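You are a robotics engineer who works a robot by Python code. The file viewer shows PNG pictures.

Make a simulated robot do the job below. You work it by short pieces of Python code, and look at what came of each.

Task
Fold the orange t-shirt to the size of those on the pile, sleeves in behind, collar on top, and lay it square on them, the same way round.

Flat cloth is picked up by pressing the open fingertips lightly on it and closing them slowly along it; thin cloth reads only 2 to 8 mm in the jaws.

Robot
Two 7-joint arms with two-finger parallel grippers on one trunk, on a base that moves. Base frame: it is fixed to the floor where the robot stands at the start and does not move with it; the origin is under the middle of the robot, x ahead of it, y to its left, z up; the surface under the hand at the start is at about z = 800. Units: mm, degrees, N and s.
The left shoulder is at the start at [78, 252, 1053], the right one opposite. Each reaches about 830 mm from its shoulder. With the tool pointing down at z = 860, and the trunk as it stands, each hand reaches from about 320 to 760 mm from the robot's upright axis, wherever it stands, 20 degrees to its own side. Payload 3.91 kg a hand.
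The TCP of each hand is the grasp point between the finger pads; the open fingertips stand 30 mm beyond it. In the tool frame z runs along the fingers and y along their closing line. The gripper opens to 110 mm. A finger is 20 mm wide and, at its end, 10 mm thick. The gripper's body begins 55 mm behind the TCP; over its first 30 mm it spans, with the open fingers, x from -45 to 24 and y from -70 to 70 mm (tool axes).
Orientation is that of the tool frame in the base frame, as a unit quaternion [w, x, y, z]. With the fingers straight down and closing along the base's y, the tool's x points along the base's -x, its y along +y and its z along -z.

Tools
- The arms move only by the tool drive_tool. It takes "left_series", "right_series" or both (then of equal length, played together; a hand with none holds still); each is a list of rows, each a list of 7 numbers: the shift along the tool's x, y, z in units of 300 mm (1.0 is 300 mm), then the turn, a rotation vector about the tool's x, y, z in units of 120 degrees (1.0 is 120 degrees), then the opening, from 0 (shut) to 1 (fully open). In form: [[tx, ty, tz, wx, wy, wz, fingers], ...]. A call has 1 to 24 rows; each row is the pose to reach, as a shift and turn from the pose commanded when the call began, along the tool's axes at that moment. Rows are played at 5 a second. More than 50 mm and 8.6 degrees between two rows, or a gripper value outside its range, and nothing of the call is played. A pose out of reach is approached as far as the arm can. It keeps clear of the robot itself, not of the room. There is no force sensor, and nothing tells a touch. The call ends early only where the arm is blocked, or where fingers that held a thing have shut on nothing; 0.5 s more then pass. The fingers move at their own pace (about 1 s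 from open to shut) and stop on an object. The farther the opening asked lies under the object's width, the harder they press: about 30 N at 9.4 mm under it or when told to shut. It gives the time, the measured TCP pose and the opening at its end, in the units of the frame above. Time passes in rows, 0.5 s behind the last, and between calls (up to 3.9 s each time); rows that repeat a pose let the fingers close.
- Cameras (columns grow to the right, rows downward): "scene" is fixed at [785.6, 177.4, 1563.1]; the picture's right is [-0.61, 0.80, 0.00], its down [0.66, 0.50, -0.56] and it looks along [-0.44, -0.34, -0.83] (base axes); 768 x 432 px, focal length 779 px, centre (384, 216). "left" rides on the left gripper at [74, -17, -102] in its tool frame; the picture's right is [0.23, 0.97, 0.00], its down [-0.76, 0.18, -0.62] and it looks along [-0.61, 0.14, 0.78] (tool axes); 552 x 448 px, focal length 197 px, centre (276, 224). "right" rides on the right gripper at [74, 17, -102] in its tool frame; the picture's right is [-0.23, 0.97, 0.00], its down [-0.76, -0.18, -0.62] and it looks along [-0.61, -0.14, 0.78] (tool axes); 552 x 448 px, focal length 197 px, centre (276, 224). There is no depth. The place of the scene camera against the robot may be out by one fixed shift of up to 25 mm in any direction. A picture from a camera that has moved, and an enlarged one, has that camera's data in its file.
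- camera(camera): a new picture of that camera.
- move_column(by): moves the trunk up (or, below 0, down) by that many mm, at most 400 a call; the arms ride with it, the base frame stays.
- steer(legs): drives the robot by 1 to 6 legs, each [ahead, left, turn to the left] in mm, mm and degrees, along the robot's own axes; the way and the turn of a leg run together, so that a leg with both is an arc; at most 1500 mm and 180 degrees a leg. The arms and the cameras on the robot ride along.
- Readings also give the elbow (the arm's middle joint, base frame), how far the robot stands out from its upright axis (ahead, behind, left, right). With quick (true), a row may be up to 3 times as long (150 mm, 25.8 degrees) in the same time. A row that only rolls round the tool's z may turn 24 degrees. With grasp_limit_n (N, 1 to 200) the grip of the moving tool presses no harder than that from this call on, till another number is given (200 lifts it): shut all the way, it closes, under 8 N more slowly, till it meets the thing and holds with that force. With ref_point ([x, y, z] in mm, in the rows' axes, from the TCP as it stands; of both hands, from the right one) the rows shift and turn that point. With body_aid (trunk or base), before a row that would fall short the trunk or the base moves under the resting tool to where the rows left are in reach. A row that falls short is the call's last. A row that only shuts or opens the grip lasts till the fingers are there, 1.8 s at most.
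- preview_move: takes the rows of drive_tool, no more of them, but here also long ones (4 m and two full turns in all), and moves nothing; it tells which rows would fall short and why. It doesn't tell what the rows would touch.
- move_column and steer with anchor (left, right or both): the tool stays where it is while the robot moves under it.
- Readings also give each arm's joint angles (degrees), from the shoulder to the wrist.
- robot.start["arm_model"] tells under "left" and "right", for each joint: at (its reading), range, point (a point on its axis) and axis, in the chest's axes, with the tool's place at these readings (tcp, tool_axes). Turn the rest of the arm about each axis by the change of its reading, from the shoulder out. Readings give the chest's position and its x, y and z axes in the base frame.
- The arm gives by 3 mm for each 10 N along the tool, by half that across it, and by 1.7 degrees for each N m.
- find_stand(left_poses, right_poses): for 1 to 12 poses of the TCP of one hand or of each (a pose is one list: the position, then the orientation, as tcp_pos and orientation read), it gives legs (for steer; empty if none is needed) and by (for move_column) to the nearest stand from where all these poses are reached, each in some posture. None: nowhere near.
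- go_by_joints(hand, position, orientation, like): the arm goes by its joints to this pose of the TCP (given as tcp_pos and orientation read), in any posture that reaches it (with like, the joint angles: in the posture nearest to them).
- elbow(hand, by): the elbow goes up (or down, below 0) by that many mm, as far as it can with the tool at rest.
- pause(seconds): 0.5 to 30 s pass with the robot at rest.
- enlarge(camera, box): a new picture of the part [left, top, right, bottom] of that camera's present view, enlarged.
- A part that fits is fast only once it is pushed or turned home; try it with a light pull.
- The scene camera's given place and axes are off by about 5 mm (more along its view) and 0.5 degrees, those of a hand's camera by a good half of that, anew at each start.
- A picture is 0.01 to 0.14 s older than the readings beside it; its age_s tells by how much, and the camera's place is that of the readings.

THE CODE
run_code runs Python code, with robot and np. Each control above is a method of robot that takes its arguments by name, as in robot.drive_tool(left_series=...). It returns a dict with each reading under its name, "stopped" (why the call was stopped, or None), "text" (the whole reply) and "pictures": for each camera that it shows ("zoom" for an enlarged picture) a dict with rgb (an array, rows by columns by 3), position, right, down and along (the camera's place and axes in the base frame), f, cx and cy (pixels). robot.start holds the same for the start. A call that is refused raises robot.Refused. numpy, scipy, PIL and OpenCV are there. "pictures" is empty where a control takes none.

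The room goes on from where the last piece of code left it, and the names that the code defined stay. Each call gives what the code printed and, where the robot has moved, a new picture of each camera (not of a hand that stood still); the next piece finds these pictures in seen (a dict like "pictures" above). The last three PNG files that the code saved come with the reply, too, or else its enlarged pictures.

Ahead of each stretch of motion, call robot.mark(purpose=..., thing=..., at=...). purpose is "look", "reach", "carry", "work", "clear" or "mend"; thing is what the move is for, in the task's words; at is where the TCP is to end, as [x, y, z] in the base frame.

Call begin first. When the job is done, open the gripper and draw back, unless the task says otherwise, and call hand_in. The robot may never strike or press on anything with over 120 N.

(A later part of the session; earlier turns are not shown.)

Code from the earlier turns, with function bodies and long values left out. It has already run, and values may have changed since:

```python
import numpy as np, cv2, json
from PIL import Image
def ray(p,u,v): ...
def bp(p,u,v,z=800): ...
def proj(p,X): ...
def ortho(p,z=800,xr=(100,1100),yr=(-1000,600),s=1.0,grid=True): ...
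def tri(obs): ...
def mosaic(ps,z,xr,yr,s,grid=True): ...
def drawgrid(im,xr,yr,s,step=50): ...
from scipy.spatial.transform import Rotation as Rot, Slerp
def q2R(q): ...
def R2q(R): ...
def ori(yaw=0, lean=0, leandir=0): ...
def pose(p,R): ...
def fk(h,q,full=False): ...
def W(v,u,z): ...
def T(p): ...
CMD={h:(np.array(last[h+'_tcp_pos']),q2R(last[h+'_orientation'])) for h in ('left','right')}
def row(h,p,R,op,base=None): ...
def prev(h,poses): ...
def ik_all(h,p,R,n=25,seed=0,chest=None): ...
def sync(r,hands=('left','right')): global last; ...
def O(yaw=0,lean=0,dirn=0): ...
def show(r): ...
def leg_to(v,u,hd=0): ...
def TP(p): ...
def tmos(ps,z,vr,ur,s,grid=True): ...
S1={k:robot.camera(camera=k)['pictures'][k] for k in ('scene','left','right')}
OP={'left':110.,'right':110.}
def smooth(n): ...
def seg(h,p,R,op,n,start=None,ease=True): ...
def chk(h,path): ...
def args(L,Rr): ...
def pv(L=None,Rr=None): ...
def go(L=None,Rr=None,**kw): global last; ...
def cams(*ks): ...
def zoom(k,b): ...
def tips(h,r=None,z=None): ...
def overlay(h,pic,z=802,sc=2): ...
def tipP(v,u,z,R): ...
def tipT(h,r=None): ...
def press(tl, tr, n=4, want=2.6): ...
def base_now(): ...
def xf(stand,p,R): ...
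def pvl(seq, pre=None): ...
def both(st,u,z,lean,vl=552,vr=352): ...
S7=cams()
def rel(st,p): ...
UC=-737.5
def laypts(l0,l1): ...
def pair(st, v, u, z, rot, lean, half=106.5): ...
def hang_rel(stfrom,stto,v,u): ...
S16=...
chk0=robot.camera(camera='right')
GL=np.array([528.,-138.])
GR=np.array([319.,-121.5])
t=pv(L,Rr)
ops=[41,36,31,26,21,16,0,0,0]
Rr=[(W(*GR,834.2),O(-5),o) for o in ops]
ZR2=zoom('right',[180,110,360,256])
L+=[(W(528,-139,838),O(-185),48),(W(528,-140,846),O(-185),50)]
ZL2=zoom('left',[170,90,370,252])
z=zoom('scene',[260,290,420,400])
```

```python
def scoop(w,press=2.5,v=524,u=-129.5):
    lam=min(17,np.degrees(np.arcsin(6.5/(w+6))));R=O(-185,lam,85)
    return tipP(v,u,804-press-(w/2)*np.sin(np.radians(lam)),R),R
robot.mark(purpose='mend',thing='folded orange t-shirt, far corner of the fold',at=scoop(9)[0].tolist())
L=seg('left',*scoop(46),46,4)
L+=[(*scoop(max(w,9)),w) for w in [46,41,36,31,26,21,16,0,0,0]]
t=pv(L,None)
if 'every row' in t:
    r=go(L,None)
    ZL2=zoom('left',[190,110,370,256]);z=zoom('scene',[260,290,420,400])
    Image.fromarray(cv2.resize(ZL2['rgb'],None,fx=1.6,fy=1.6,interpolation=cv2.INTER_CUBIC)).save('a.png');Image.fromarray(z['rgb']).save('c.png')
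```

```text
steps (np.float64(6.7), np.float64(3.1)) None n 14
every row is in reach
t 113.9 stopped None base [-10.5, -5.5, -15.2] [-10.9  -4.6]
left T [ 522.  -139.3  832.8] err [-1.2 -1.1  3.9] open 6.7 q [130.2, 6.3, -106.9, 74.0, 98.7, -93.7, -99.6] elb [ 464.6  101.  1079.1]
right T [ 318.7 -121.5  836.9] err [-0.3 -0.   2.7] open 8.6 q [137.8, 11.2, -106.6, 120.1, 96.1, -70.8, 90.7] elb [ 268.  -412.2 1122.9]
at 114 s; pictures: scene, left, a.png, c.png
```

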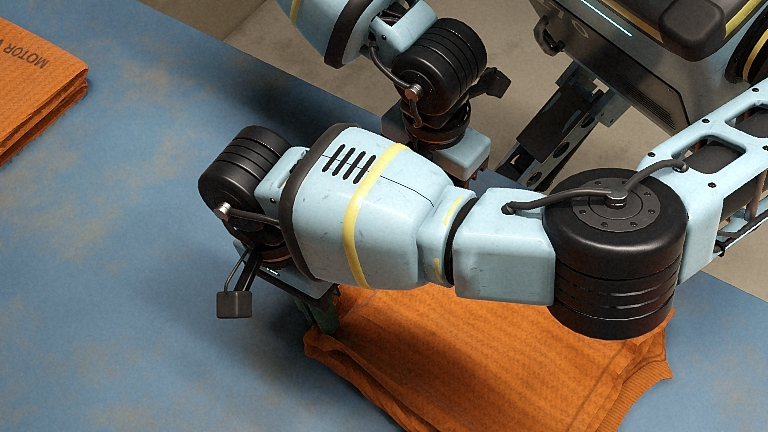

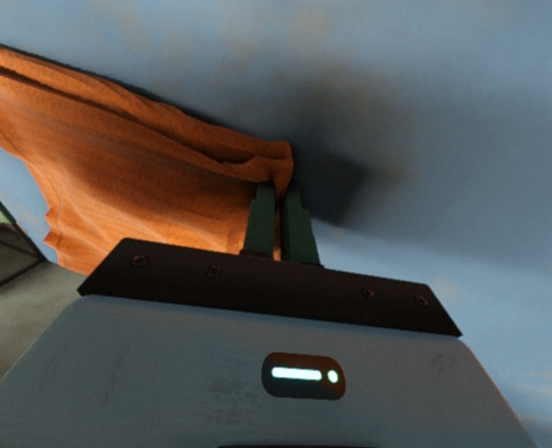

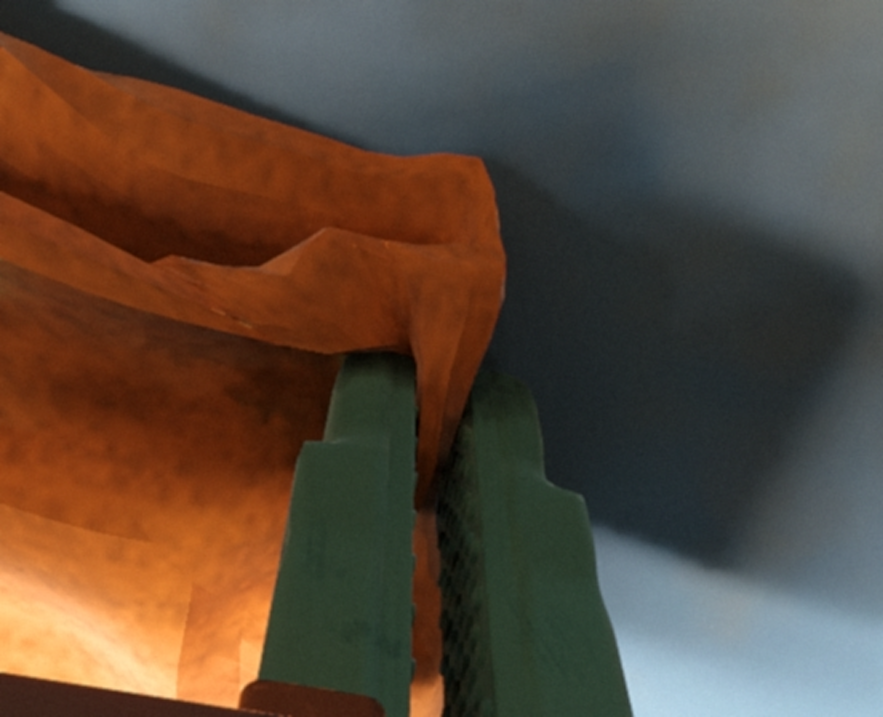

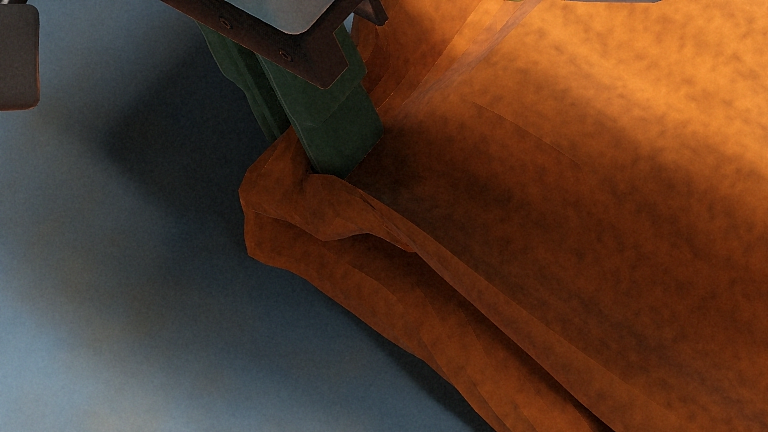

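```python
from scipy.interpolate import PchipInterpolator as PCH
pl=T(CMD['left'][0]+CMD['left'][1].apply([0,0,30]));pr=T(CMD['right'][0]+CMD['right'][1].apply([0,0,30]))
c0=(pl+pr)/2;HALF=np.linalg.norm((pl-pr)[:2])/2;rot0=np.degrees(np.arctan2((pl-pr)[1],(pl-pr)[0]));print(pl,pr,HALF,rot0)
def hands(v,u,z,rot,ll,lr,dy=0,half=None,dz=0):
    half=half or HALF
    d=Rot.from_euler('z',rot,degrees=True).apply([half,0,0]);y=rot+dy
    Rl=O(-180+y,ll,y-90);R_=O(y,lr,y-90)
    return (tipP(v+d[0],u+d[1],z+dz,Rl),Rl),(tipP(v-d[0],u-d[1],z-dz,R_),R_)
K=np.array([[c0[0],c0[1],c0[2],rot0,-17,0,-5-rot0,(pl[2]-pr[2])/2],
            [422,-124,890,0,-3,6,-2,0],
            [436,-140,1010,9,16,19,-2,0],
            [480,-190,1125,32,37,37,-2,0],
            [570,-245,1182,66,53,53,-1,0],
            [649,-270,1196,90,62,62,0,0]])
f=PCH([0,.17,.38,.6,.82,1],K)
tt=np.arange(1,25)/24;tt=0.45*tt+0.55*(tt*tt*(3-2*tt))
L=[];Rr=[]
for s in tt:
    k=f(s);a,b=hands(*k[:7],dz=k[7]);L.append((*a,0));Rr.append((*b,0))
t=pv(L,Rr)
if 'every row' in t and max(chk('left',L)[1],chk('right',Rr)[1])<8.6 and max(chk('left',L)[0],chk('right',Rr)[0])<50:
    robot.mark(purpose='carry',thing='folded orange t-shirt',at=L[-1][0].tolist())
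    r=go(L,Rr);print(r['stands out'])
```

```text
[ 524.  -129.5  800.2] [ 319.  -121.5  804.2] 102.57801908791187 -2.2347988587388596
steps (np.float64(29.8), np.float64(9.1)) (np.float64(39.6), np.float64(9.1)) n 24
right hand would fall short: row 13, 14, 15, 16 (row 13: the arm would meet the robot's body; short by 13.0 mm and 3.0 degrees; another posture of the arm reaches the last pose; with body_aid the robot looks for a place from which the rows are in reach)
at 118 s; pictures: scene
```

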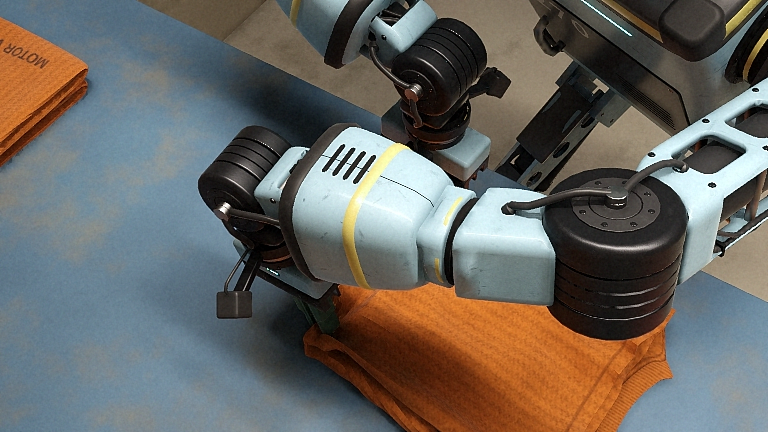

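```python
K=np.array([[c0[0],c0[1],c0[2],rot0,-17,0,-5-rot0,(pl[2]-pr[2])/2],
            [424,-130,890,1,-2,6,-2,0],
            [448,-165,1010,12,16,18,-2,0],
            [505,-215,1125,37,35,35,-2,0],
            [585,-255,1182,67,52,52,-1,0],
            [649,-270,1196,90,62,62,0,0]])
f=PCH([0,.18,.39,.61,.82,1],K)
tt=np.arange(1,25)/24;tt=0.62*tt+0.38*(tt*tt*(3-2*tt))
L=[];Rr=[]
for s in tt:
    k=f(s);a,b=hands(*k[:7],dz=k[7]);L.append((*a,0));Rr.append((*b,0))
t=pv(L,Rr)
if 'every row' in t and max(chk('left',L)[1],chk('right',Rr)[1])<8.55 and max(chk('left',L)[0],chk('right',Rr)[0])<50:
    robot.mark(purpose='carry',thing='folded orange t-shirt',at=L[-1][0].tolist())
    r=go(L,Rr);print(r['stands out'])
```

```text
steps (np.float64(28.4), np.float64(8.1)) (np.float64(36.9), np.float64(8.2)) n 24
every row is in reach
t 127.0 stopped None base [-10.5, -5.5, -15.2] [-10.9  -4.6]
left T [ 622.6 -168.4 1210.4] err [ 0.1 -1.   0.3] open 5.0 q [155.6, 8.6, -92.0, 74.6, 58.2, -93.8, -10.6] elb [ 420.9  129.7 1226. ]
right T [ 622.1 -373.7 1209.7] err [-0.4 -1.2 -0.4] open 7.6 q [144.7, 27.9, -80.0, 73.2, 72.8, -59.8, -58.2] elb [ 199.4 -486.3 1166. ]
[760.0, 310.0, 330.0, 460.0]
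at 127 s; pictures: scene, right, left
```

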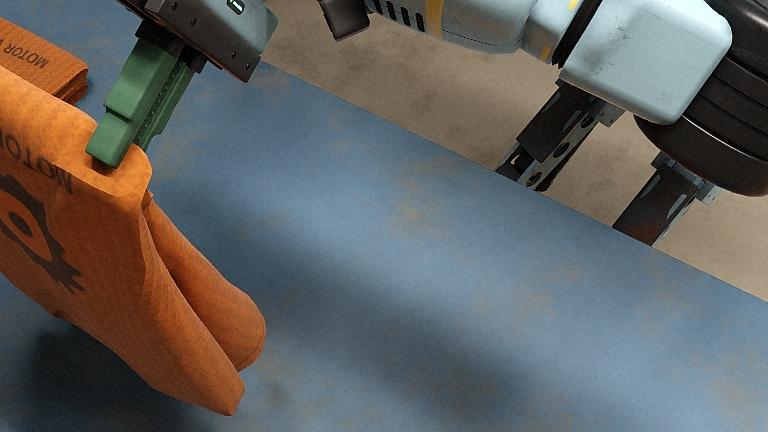

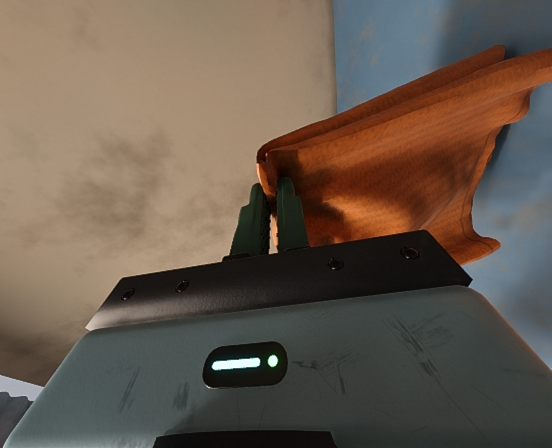

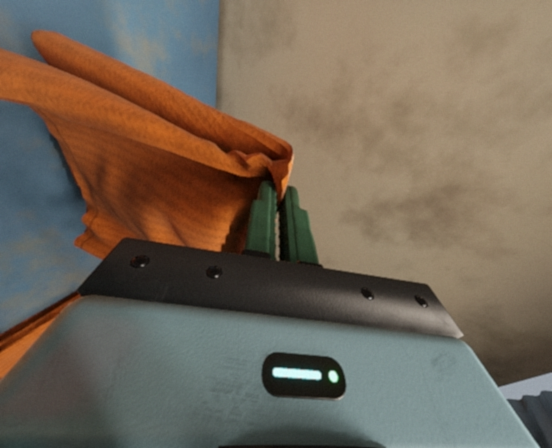

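```python
H=dict(seen)
print('left shoulder corner',[(T(x[0]),x[1]) for x in [tri([(H['scene'],232,415),(H['left'],33,35)])]])
print('left hem corner',[(T(x[0]),x[1]) for x in [tri([(H['scene'],258,318),(H['right'],500,246)])]])
for nm,p,u,v in [('R shoulder (right cam)',H['right'],503,47),('R hem (left cam)',H['left'],76,243),('R hem edge (right cam)',H['right'],551,60),('L hem (left cam)',H['left'],0,70),('hem mid (right cam)',H['right'],478,190),('hem mid (left cam)',H['left'],78,180)]:
    print(nm,[T(bp(p,u,v,z)) for z in (880,900)])
za_=zoom('scene',[0,120,330,432]);zb_=zoom('right',[330,10,552,290]);zc_=zoom('left',[0,10,230,290])
for nm,z in zip('abc',(za_,zb_,zc_)): Image.fromarray(cv2.resize(z['rgb'],None,fx=1.6,fy=1.6,interpolation=cv2.INTER_CUBIC)).save(nm+'.png')
```

```text
left shoulder corner [(array([ 663.4, -131.9,  878.5]), [6.0, 6.0])]
left hem corner [(array([ 580.1, -168.5,  897.5]), [1.8, 1.8])]
R shoulder (right cam) [array([ 667.2, -406.7,  880. ]), array([ 659.3, -409. ,  900. ])]
R hem (left cam) [array([ 609.2, -401.8,  880. ]), array([ 604.5, -384.9,  900. ])]
R hem edge (right cam) [array([ 624.7, -389.7,  880. ]), array([ 619.1, -392.8,  900. ])]
L hem (left cam) [array([ 622.6, -160.2,  880. ]), array([ 617.2, -156.6,  900. ])]
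hem mid (right cam) [array([ 635. , -234.1,  880. ]), array([ 628.9, -245.8,  900. ])]
hem mid (left cam) [array([ 646.2, -293.8,  880. ]), array([ 639.5, -282.8,  900. ])]
at 131 s; pictures: a.png, b.png, c.png
```

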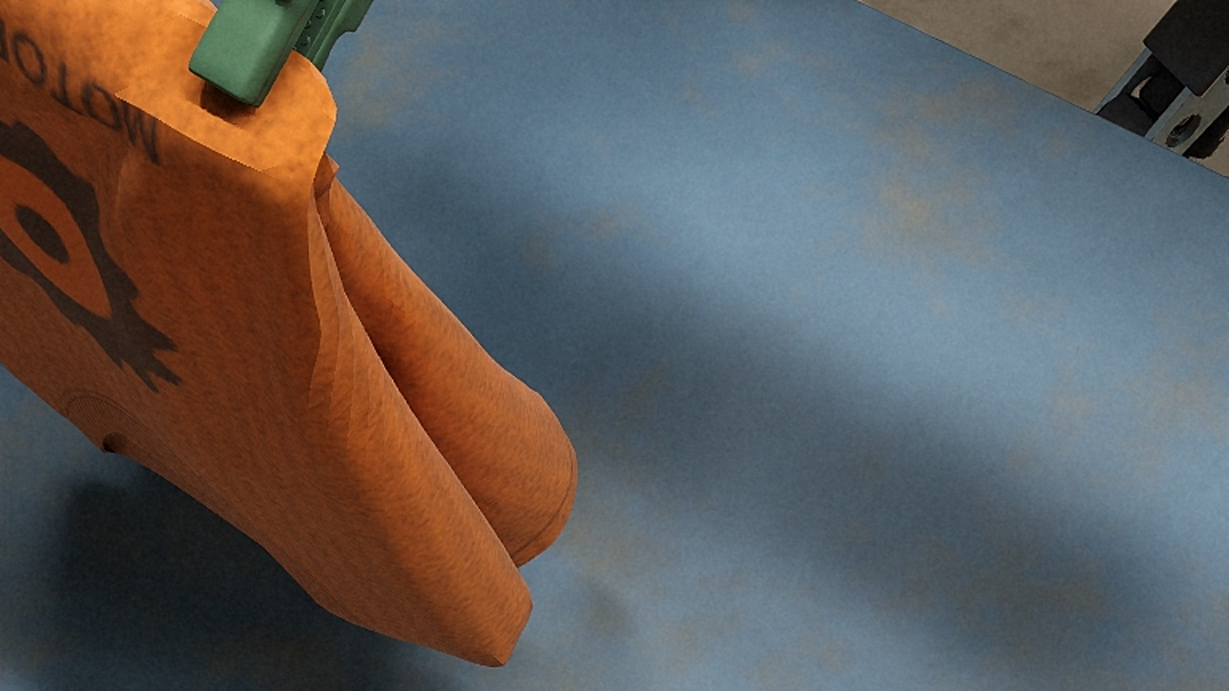

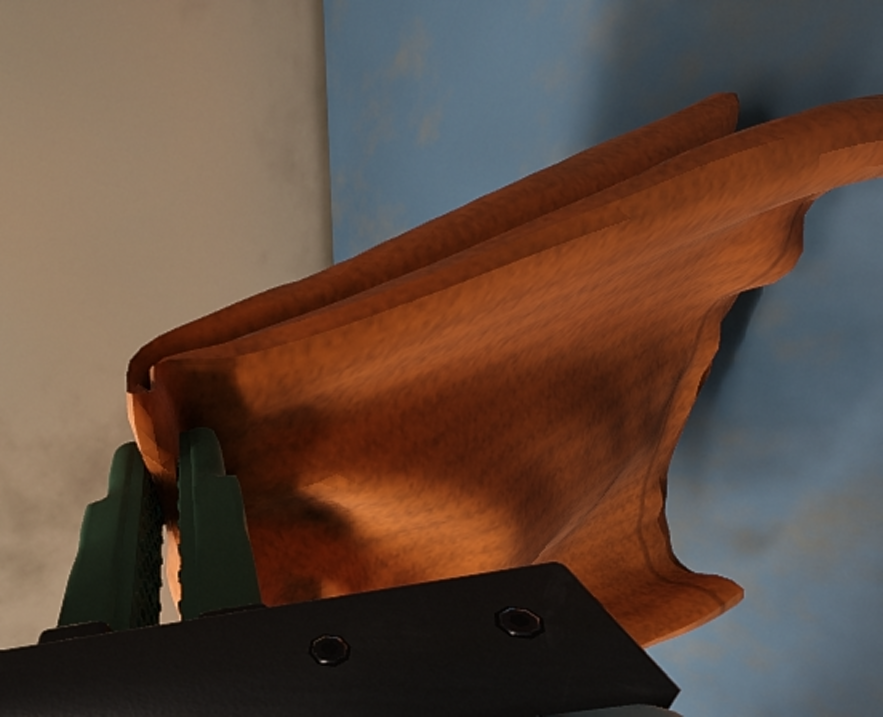

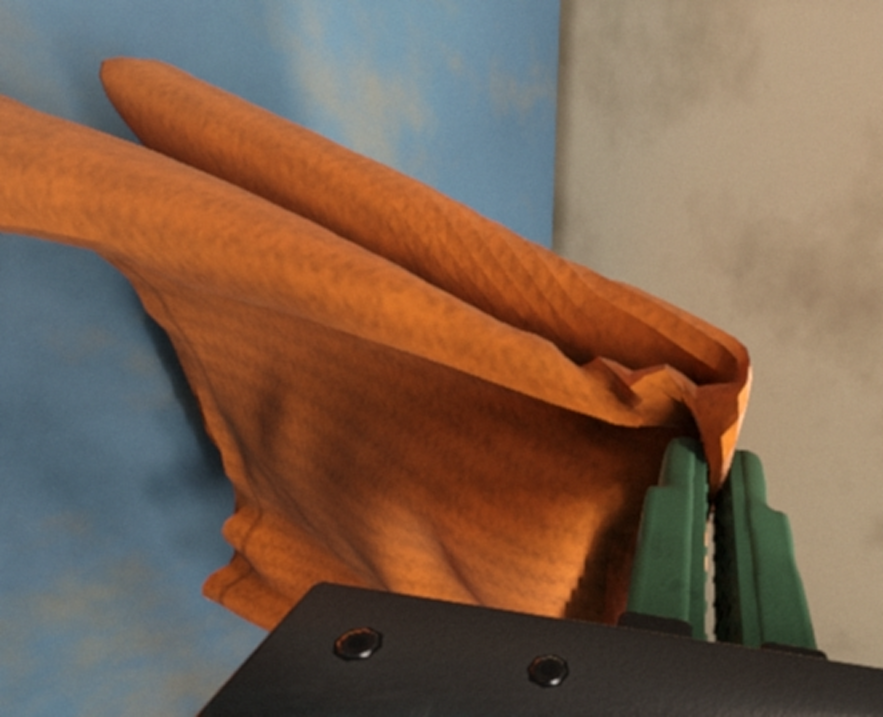

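```python
print('wall line',[T(bp(S16['right'],u,v,0)) for u,v in [(2,71),(60,131)]],[T(bp(S7['right'],u,v,0)) for u,v in [(18,3),(77,79)]],[T(bp(S1['right'],u,v,0)) for u,v in [(108,3),(124,38)]])
for z in (840,850,860,870): print(z,proj(za_,W(665,-194,z))[0]*1.6,proj(za_,W(665,-345,z))[0]*1.6,proj(za_,W(665,-132,z+28))[0]*1.6)
def laypath(n):
    # tips: v, z, lean
    Kk=np.array([[742,1186,65],[728,1163,64],[655,1112,61],[580,1060,57],[508,998,54],[452,932,51],[420,880,49],[408,858,48]])
    d=np.r_[0,np.cumsum(np.linalg.norm(np.diff(Kk[:,:2],axis=0),axis=1))];return PCH(d/d[-1],Kk)
fl=laypath(0)
for st in [(-20,-470,-20),(-15,-458,-20),(-5,-450,-22)]:
    seq=[]
    for s in np.linspace(0,1,9):
        v,z,l=fl(s);a,b=hands(v,UC,z,90,l,l);seq.append((st,a,b))
    a,b=hands(372,UC,868,90,38,38);seq.append((st,a,b))
    print(st,pvl(seq))
```

```text
wall line [array([  -85.5, -1188.7,     0. ]), array([  158.7, -1180.1,     0. ])] [array([-113.6, -791.2,    0. ]), array([ 119. , -771.1,    0. ])] [array([  -42.1, -1163.8,     0. ]), array([   57.6, -1173.1,     0. ])]
840 [427.5 615.7] [175.  448.3] [529.9 668. ]
850 [422.7 607.2] [167.9 438.6] [526.1 659.7]
860 [417.9 598.6] [160.6 428.7] [522.2 651.2]
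870 [413.  589.8] [153.2 418.6] [518.3 642.5]
(-20, -470, -20) every row is in reach
(-15, -458, -20) every row is in reach
(-5, -450, -22) every row is in reach
at 136 s; pictures: scene
```

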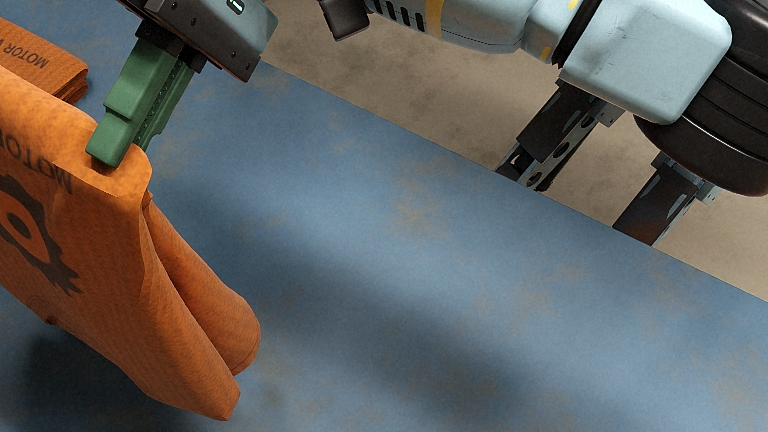

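```python
UC=-738.0
Kk=np.array([[772,1180,70],[774,1128,70],[720,1108,67],[630,1076,62],[559,1034,58],[500,978,54],[454,917,51],[428,877,49],[410,858,48]])
ok=None
for st in [(-5,-462,-20),(0,-455,-21),(-10,-470,-19)]:
    seq=[]
    for v,z,l in Kk:
        a,b=hands(v,UC,z,90,l,l);seq.append((st,a,b))
    a,b=hands(372,UC,872,90,37,37);seq.append((st,a,b))
    t=pvl(seq);print(st,t)
    if ok is None and 'every row' in t: ok=st
if ok:
    lg=leg_to(*ok);print(lg)
    robot.mark(purpose='carry',thing='folded orange t-shirt',at=W(630,-630,1210).tolist())
    r=robot.steer(legs=[lg]);sync(r);show(r);print(r['stands out'],tipT('left'),tipT('right'))
```

```text
(-5, -462, -20) every row is in reach
(0, -455, -21) every row is in reach
(-10, -470, -19) every row is in reach
[162.78007810751282, -427.5346631875765, 0.1999999999999993]
t 140.1 stopped None base [37.9, -449.7, -14.8] [  -1.4 -451.3]
left T [ 634.6 -616.2 1210.8] err [0. 0. 0.] open 5.0 q [155.6, 8.7, -92.0, 74.7, 58.2, -93.8, -10.7] elb [ 431.9 -319.1 1225.9]
right T [ 634.  -822.  1209.5] err [0. 0. 0.] open 7.6 q [144.7, 27.9, -80.0, 73.1, 72.8, -59.8, -58.2] elb [ 211.1 -934.9 1166.1]
[760.0, 310.0, 340.0, 460.0] [ 661.1 -616.1 1196.8] [ 660.5 -822.  1195.4]
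at 140 s; pictures: scene, right, left
```

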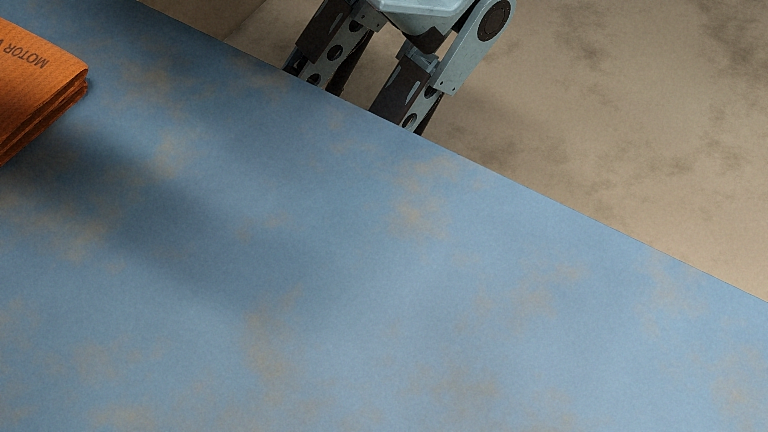

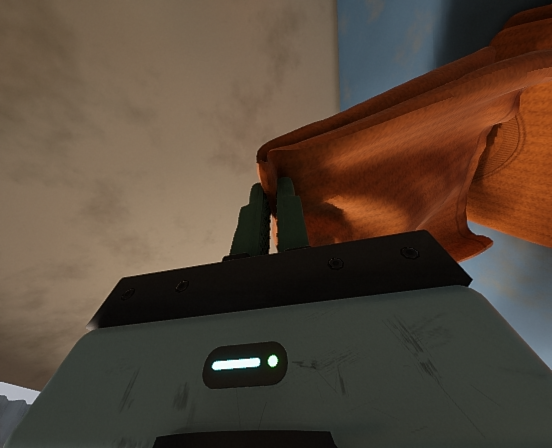

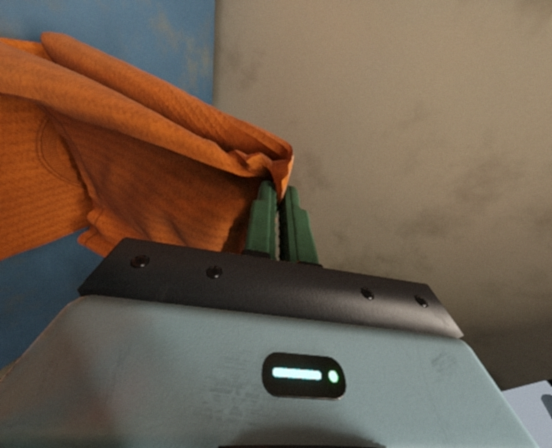

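```python
H2=dict(seen)
Image.fromarray(tmos([H2['left']],826,(500,900),(-950,-520),2)).save('a.png')
Image.fromarray(tmos([H2['right']],826,(500,900),(-950,-520),2)).save('b.png')
```

```text
at 140 s; pictures: a.png, b.png
```

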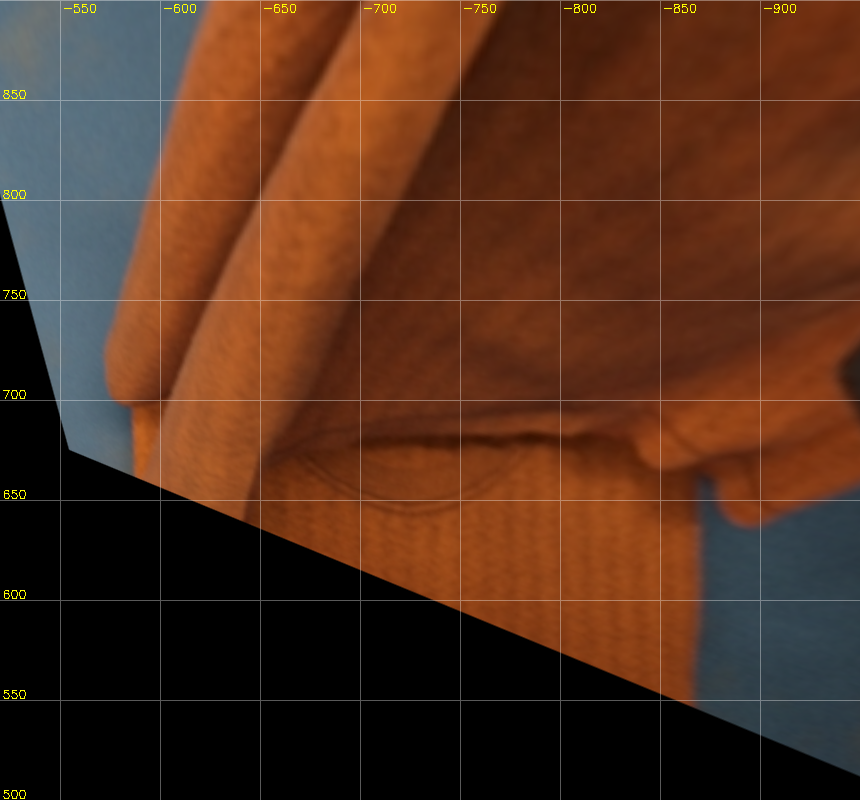

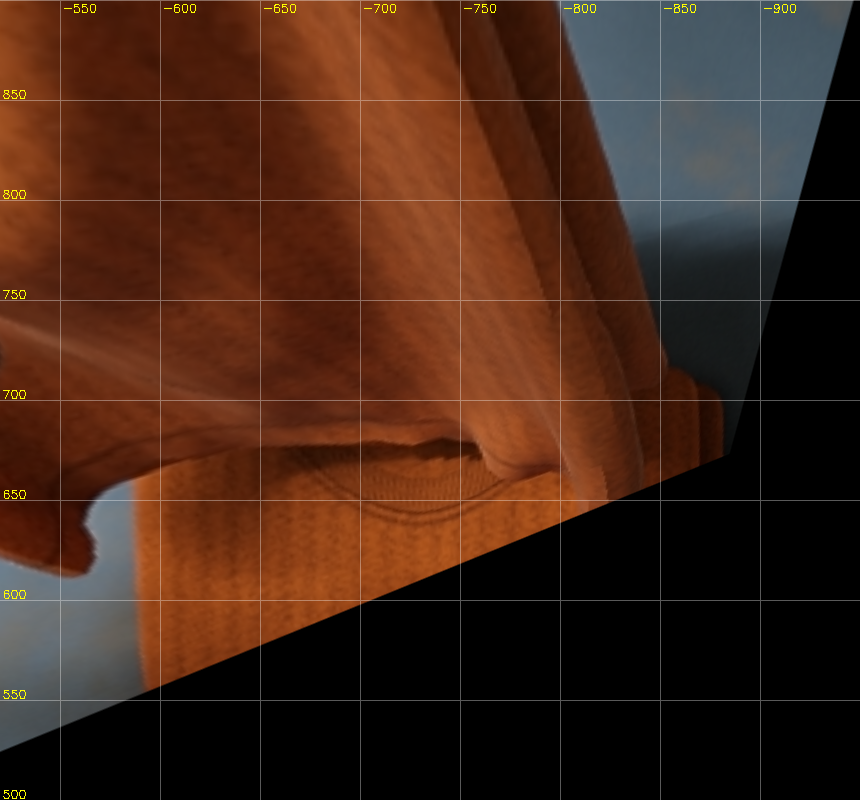

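```python
UC=-732.0
pl=tipT('left');pr=tipT('right');c=(pl+pr)/2
f=PCH([0,.45,.72,1],np.array([[c[0],c[1],c[2],62],[735,-729,1192,67],[768,UC,1172,70],[772,UC,1130,70]]))
L=[];Rr=[]
for s in smooth(14):
    v,u,z,l=f(s);a,b=hands(v,u,z,90,l,l);L.append((*a,0));Rr.append((*b,0))
t=pv(L,Rr)
if 'every row' in t:
    robot.mark(purpose='carry',thing='folded orange t-shirt, onto the pile',at=L[-1][0].tolist())
    r=go(L,Rr);print(r['stands out'])
    zb_=zoom('right',[330,0,552,290]);zc_=zoom('left',[0,0,230,290])
    for nm,z in zip('bc',(zb_,zc_)): Image.fromarray(cv2.resize(z['rgb'],None,fx=1.6,fy=1.6,interpolation=cv2.INTER_CUBIC)).save(nm+'.png')
```

```text
steps (np.float64(17.7), np.float64(1.5)) (np.float64(17.7), np.float64(1.5)) n 14
every row is in reach
t 144.4 stopped None base [37.9, -450.0, -14.8] [  -1.5 -451.6]
left T [ 744.1 -630.  1140.4] err [ 0.3 -0.5  0.1] open 5.0 q [145.4, 6.0, -99.3, 61.0, 44.5, -76.7, -10.4] elb [ 454.8 -344.2 1168. ]
right T [ 743.9 -835.4 1140.1] err [ 0.1 -0.8 -0.2] open 7.6 q [135.0, 14.6, -81.1, 47.8, 69.0, -39.0, -68.0] elb [ 272.4 -878.1 1118. ]
[860.0, 310.0, 330.0, 380.0]
at 145 s; pictures: scene, right, left, b.png, c.png
```

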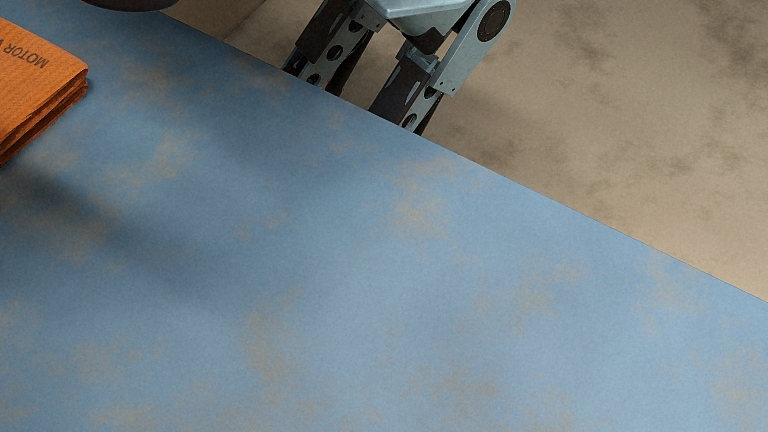

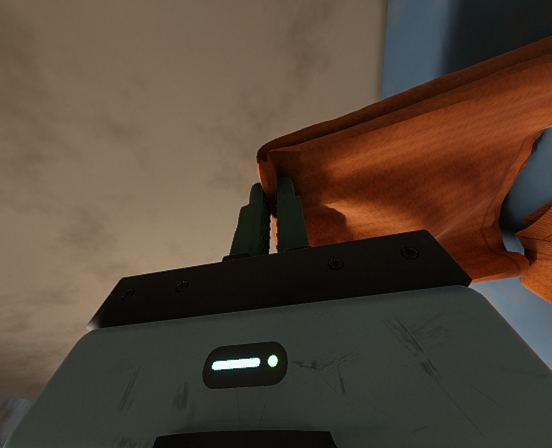

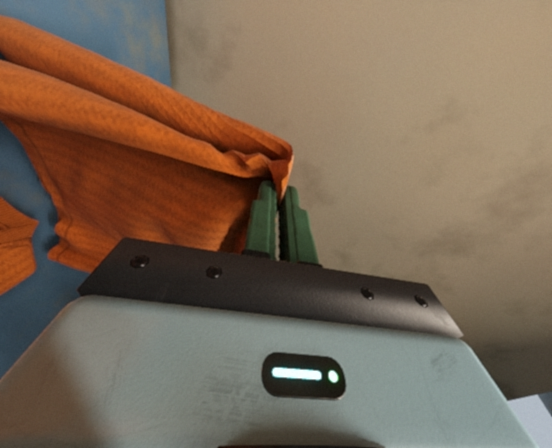

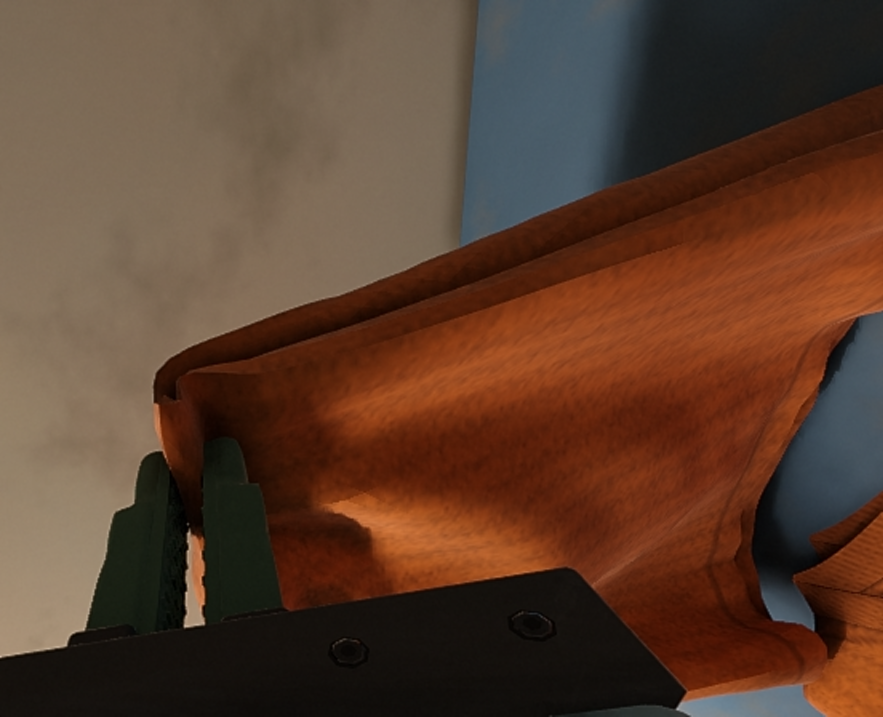

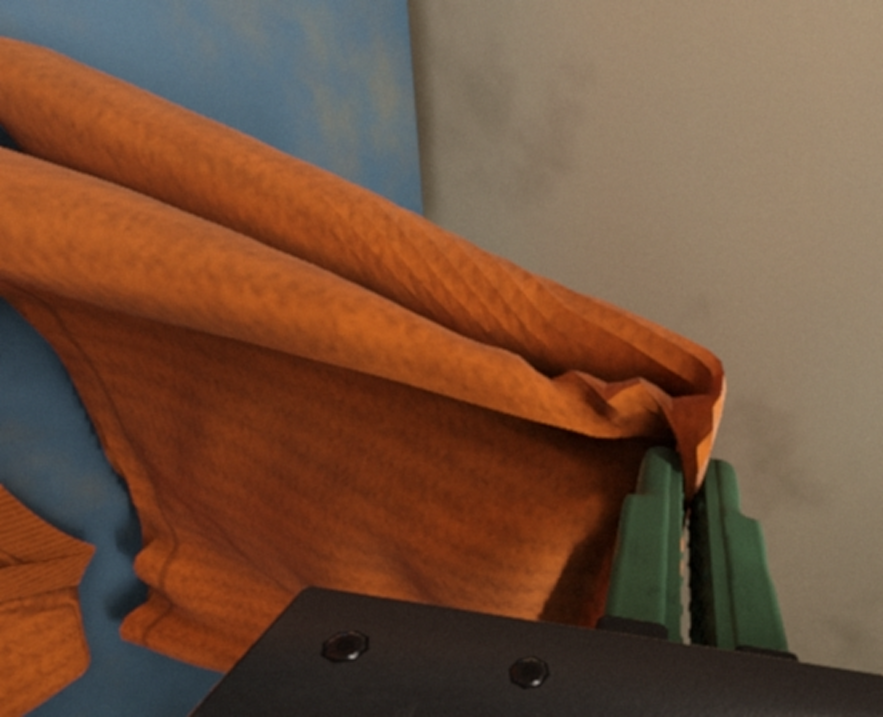

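```python
Kk=np.array([[772,1130,70],[757,1121,69.5],[710,1120,67],[650,1106,64],[590,1073,60],[530,1019,56],[475,954,52],[436,895,50],[412,860,48]])
d=np.r_[0,np.cumsum(np.linalg.norm(np.diff(Kk[:,:2],axis=0),axis=1))];fl=PCH(d,Kk);print(d)
n=17;tt=np.arange(1,n+1)/n;tt=0.4*tt+0.6*(tt*tt*(3-2*tt))
L=[];Rr=[]
for s in tt*d[5]:
    v,z,l=fl(s);a,b=hands(v,UC-2*s/d[-1],z,90,l,l);L.append((*a,0));Rr.append((*b,0))
t=pv(L,Rr)
if 'every row' in t:
    robot.mark(purpose='carry',thing='folded orange t-shirt, onto the pile',at=L[-1][0].tolist())
    r=go(L,Rr);print(r['stands out'])
    H3=cams()
    zb_=zoom('right',[260,0,552,290]);zc_=zoom('left',[0,0,300,290])
    for nm,z in zip('bc',(zb_,zc_)): Image.fromarray(cv2.resize(z['rgb'],None,fx=1.6,fy=1.6,interpolation=cv2.INTER_CUBIC)).save(nm+'.png')
```

```text
[  0.   17.5  64.5 126.1 194.6 275.3 360.5 431.2 473.6]
steps (np.float64(20.6), np.float64(1.3)) (np.float64(20.6), np.float64(1.3)) n 17
every row is in reach
t 149.1 stopped None base [37.9, -450.0, -14.8] [  -1.5 -451.6]
left T [ 505.2 -631.1 1035.4] err [ 0.1 -0.5 -0.4] open 5.0 q [146.8, 6.0, -96.6, 104.1, 61.2, -104.8, 22.0] elb [ 451.  -342.6 1180. ]
right T [ 504.5 -836.4 1035.7] err [-0.6 -0.6 -0.1] open 7.6 q [133.0, 53.4, -85.1, 116.2, 59.5, -59.9, -37.5] elb [  109.2 -1025.1  1089. ]
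[640.0, 310.0, 320.0, 570.0]
at 150 s; pictures: scene, right, left, b.png, c.png
```

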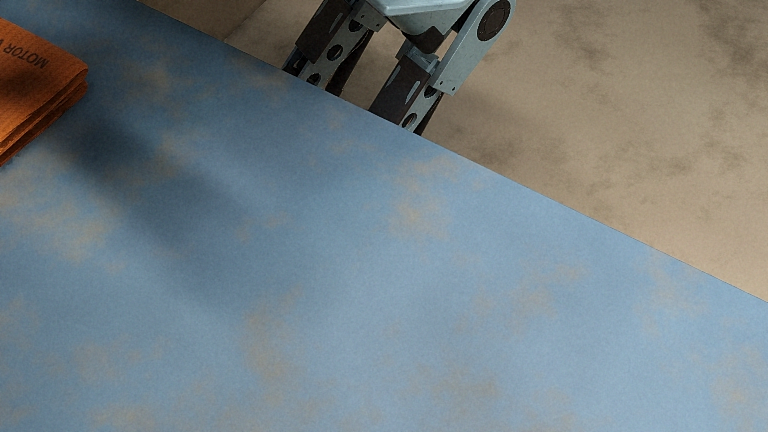

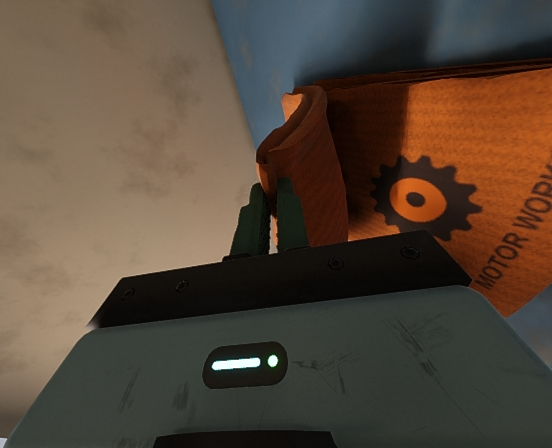

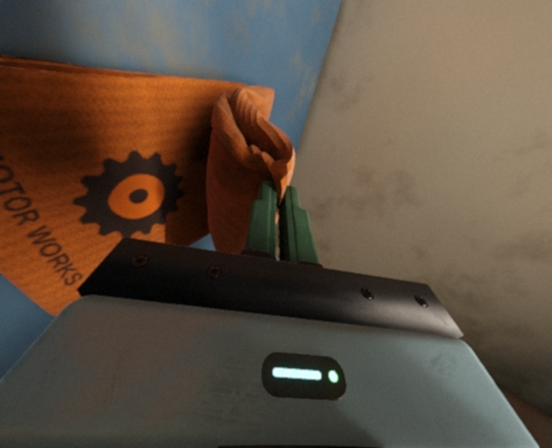

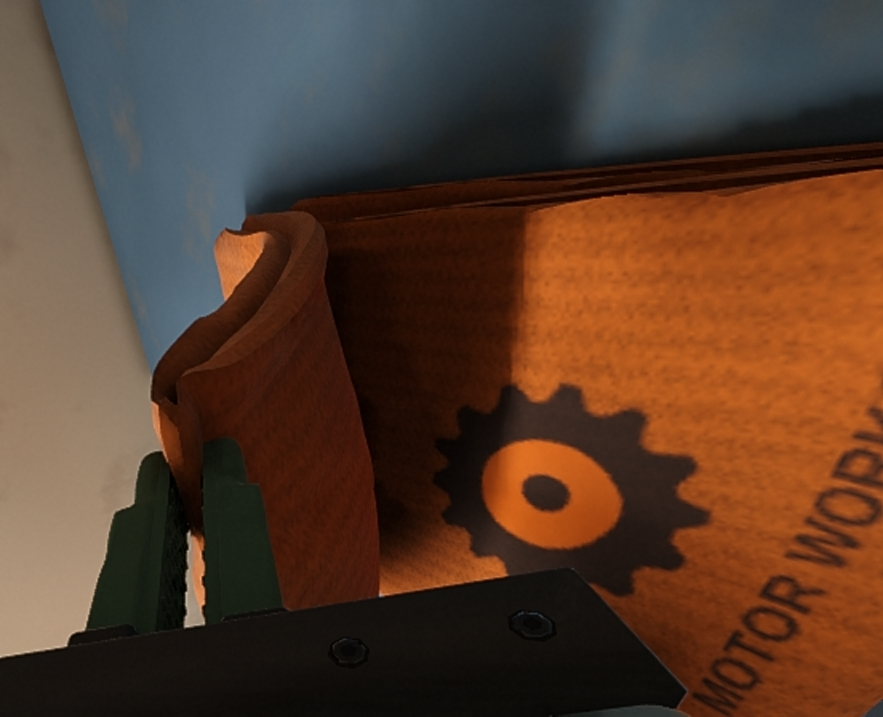

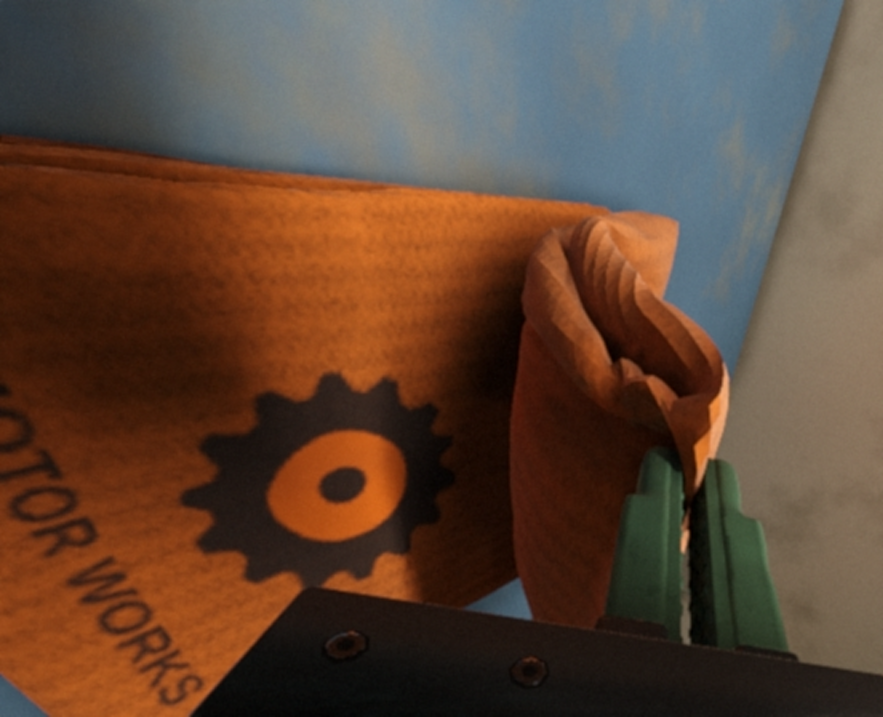

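```python
for z in (835,845):
    print(z,'L shoulder',T(bp(zc_,678/1.6,220/1.6,z)),'R shoulder',T(bp(zb_,217/1.6,237/1.6,z)))
Image.fromarray(tmos([H3['left'],zc_],829,(330,820),(-950,-520),2)).save('a.png')
Image.fromarray(tmos([H3['right'],zb_],829,(330,820),(-950,-520),2)).save('b.png')
print('gear',T(tri([(zc_,342/1.6,484/1.6),(zb_,546/1.6,492/1.6)])[0]),tri([(zc_,342/1.6,484/1.6),(zb_,546/1.6,492/1.6)])[1])
```

```text
835 L shoulder [ 779.1 -589.4  835. ] R shoulder [ 765.4 -866.2  835. ]
845 L shoulder [ 764.  -588.1  845. ] R shoulder [ 750.9 -868.   845. ]
gear [ 516.5 -730.8  825.6] [1.8, 1.8]
at 150 s; pictures: a.png, b.png
```

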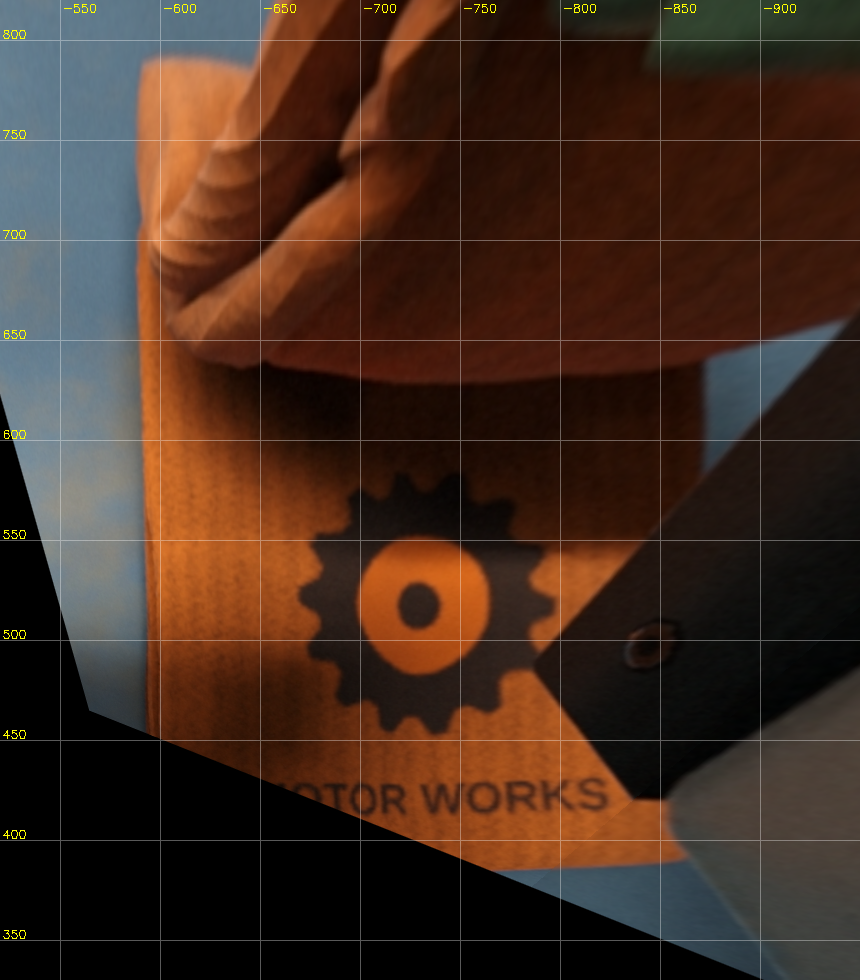

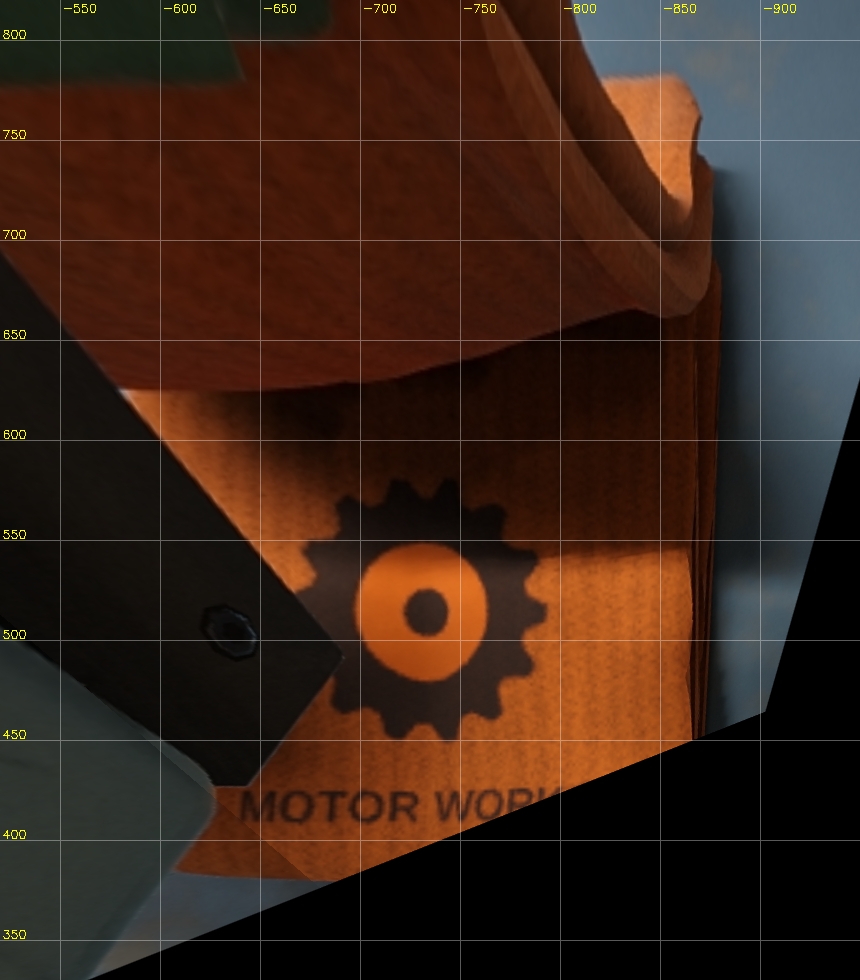

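```python
Kk=np.array([[530,1019,56],[475,956,52],[437,898,50],[414,856,48]])
d=np.r_[0,np.cumsum(np.linalg.norm(np.diff(Kk[:,:2],axis=0),axis=1))];fl=PCH(d,Kk)
L=[];Rr=[]
for s in smooth(15):
    v,z,l=fl(s*d[-1]);a,b=hands(v,-733.2+1.2*s,z,90,l,l);L.append((*a,0));Rr.append((*b,0))
t=pv(L,Rr)
if 'every row' in t:
    robot.mark(purpose='carry',thing='folded orange t-shirt, onto the pile',at=L[-1][0].tolist())
    r=go(L,Rr);print(r['stands out'])
    H4=cams()
    zs_=zoom('scene',[0,0,200,180]);Image.fromarray(cv2.resize(zs_['rgb'],None,fx=1.4,fy=1.4,interpolation=cv2.INTER_CUBIC)).save('c.png')
    Image.fromarray(tmos([H4['left']],843,(330,820),(-950,-520),2)).save('a.png')
    Image.fromarray(tmos([H4['right']],843,(330,820),(-950,-520),2)).save('b.png')
```

```text
steps (np.float64(19.7), np.float64(0.8)) (np.float64(19.7), np.float64(0.8)) n 15
every row is in reach
t 157.5 stopped None base [37.9, -450.0, -14.8] [  -1.5 -451.6]
left T [ 391.9 -629.6  876.2] err [ 0.2 -0.1  0.1] open 5.0 q [141.3, -8.1, -110.3, 113.8, 67.4, -99.7, 51.4] elb [ 428.2 -418.9 1141.9]
right T [ 392.  -834.3  876. ] err [ 0.3  0.2 -0.1] open 7.4 q [117.2, 67.9, -93.5, 137.0, 40.2, -57.9, -26.3] elb [   29.9 -1047.5  1032.1]
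[530.0, 310.0, 310.0, 610.0]
at 158 s; pictures: scene, right, left, c.png, a.png, b.png
```

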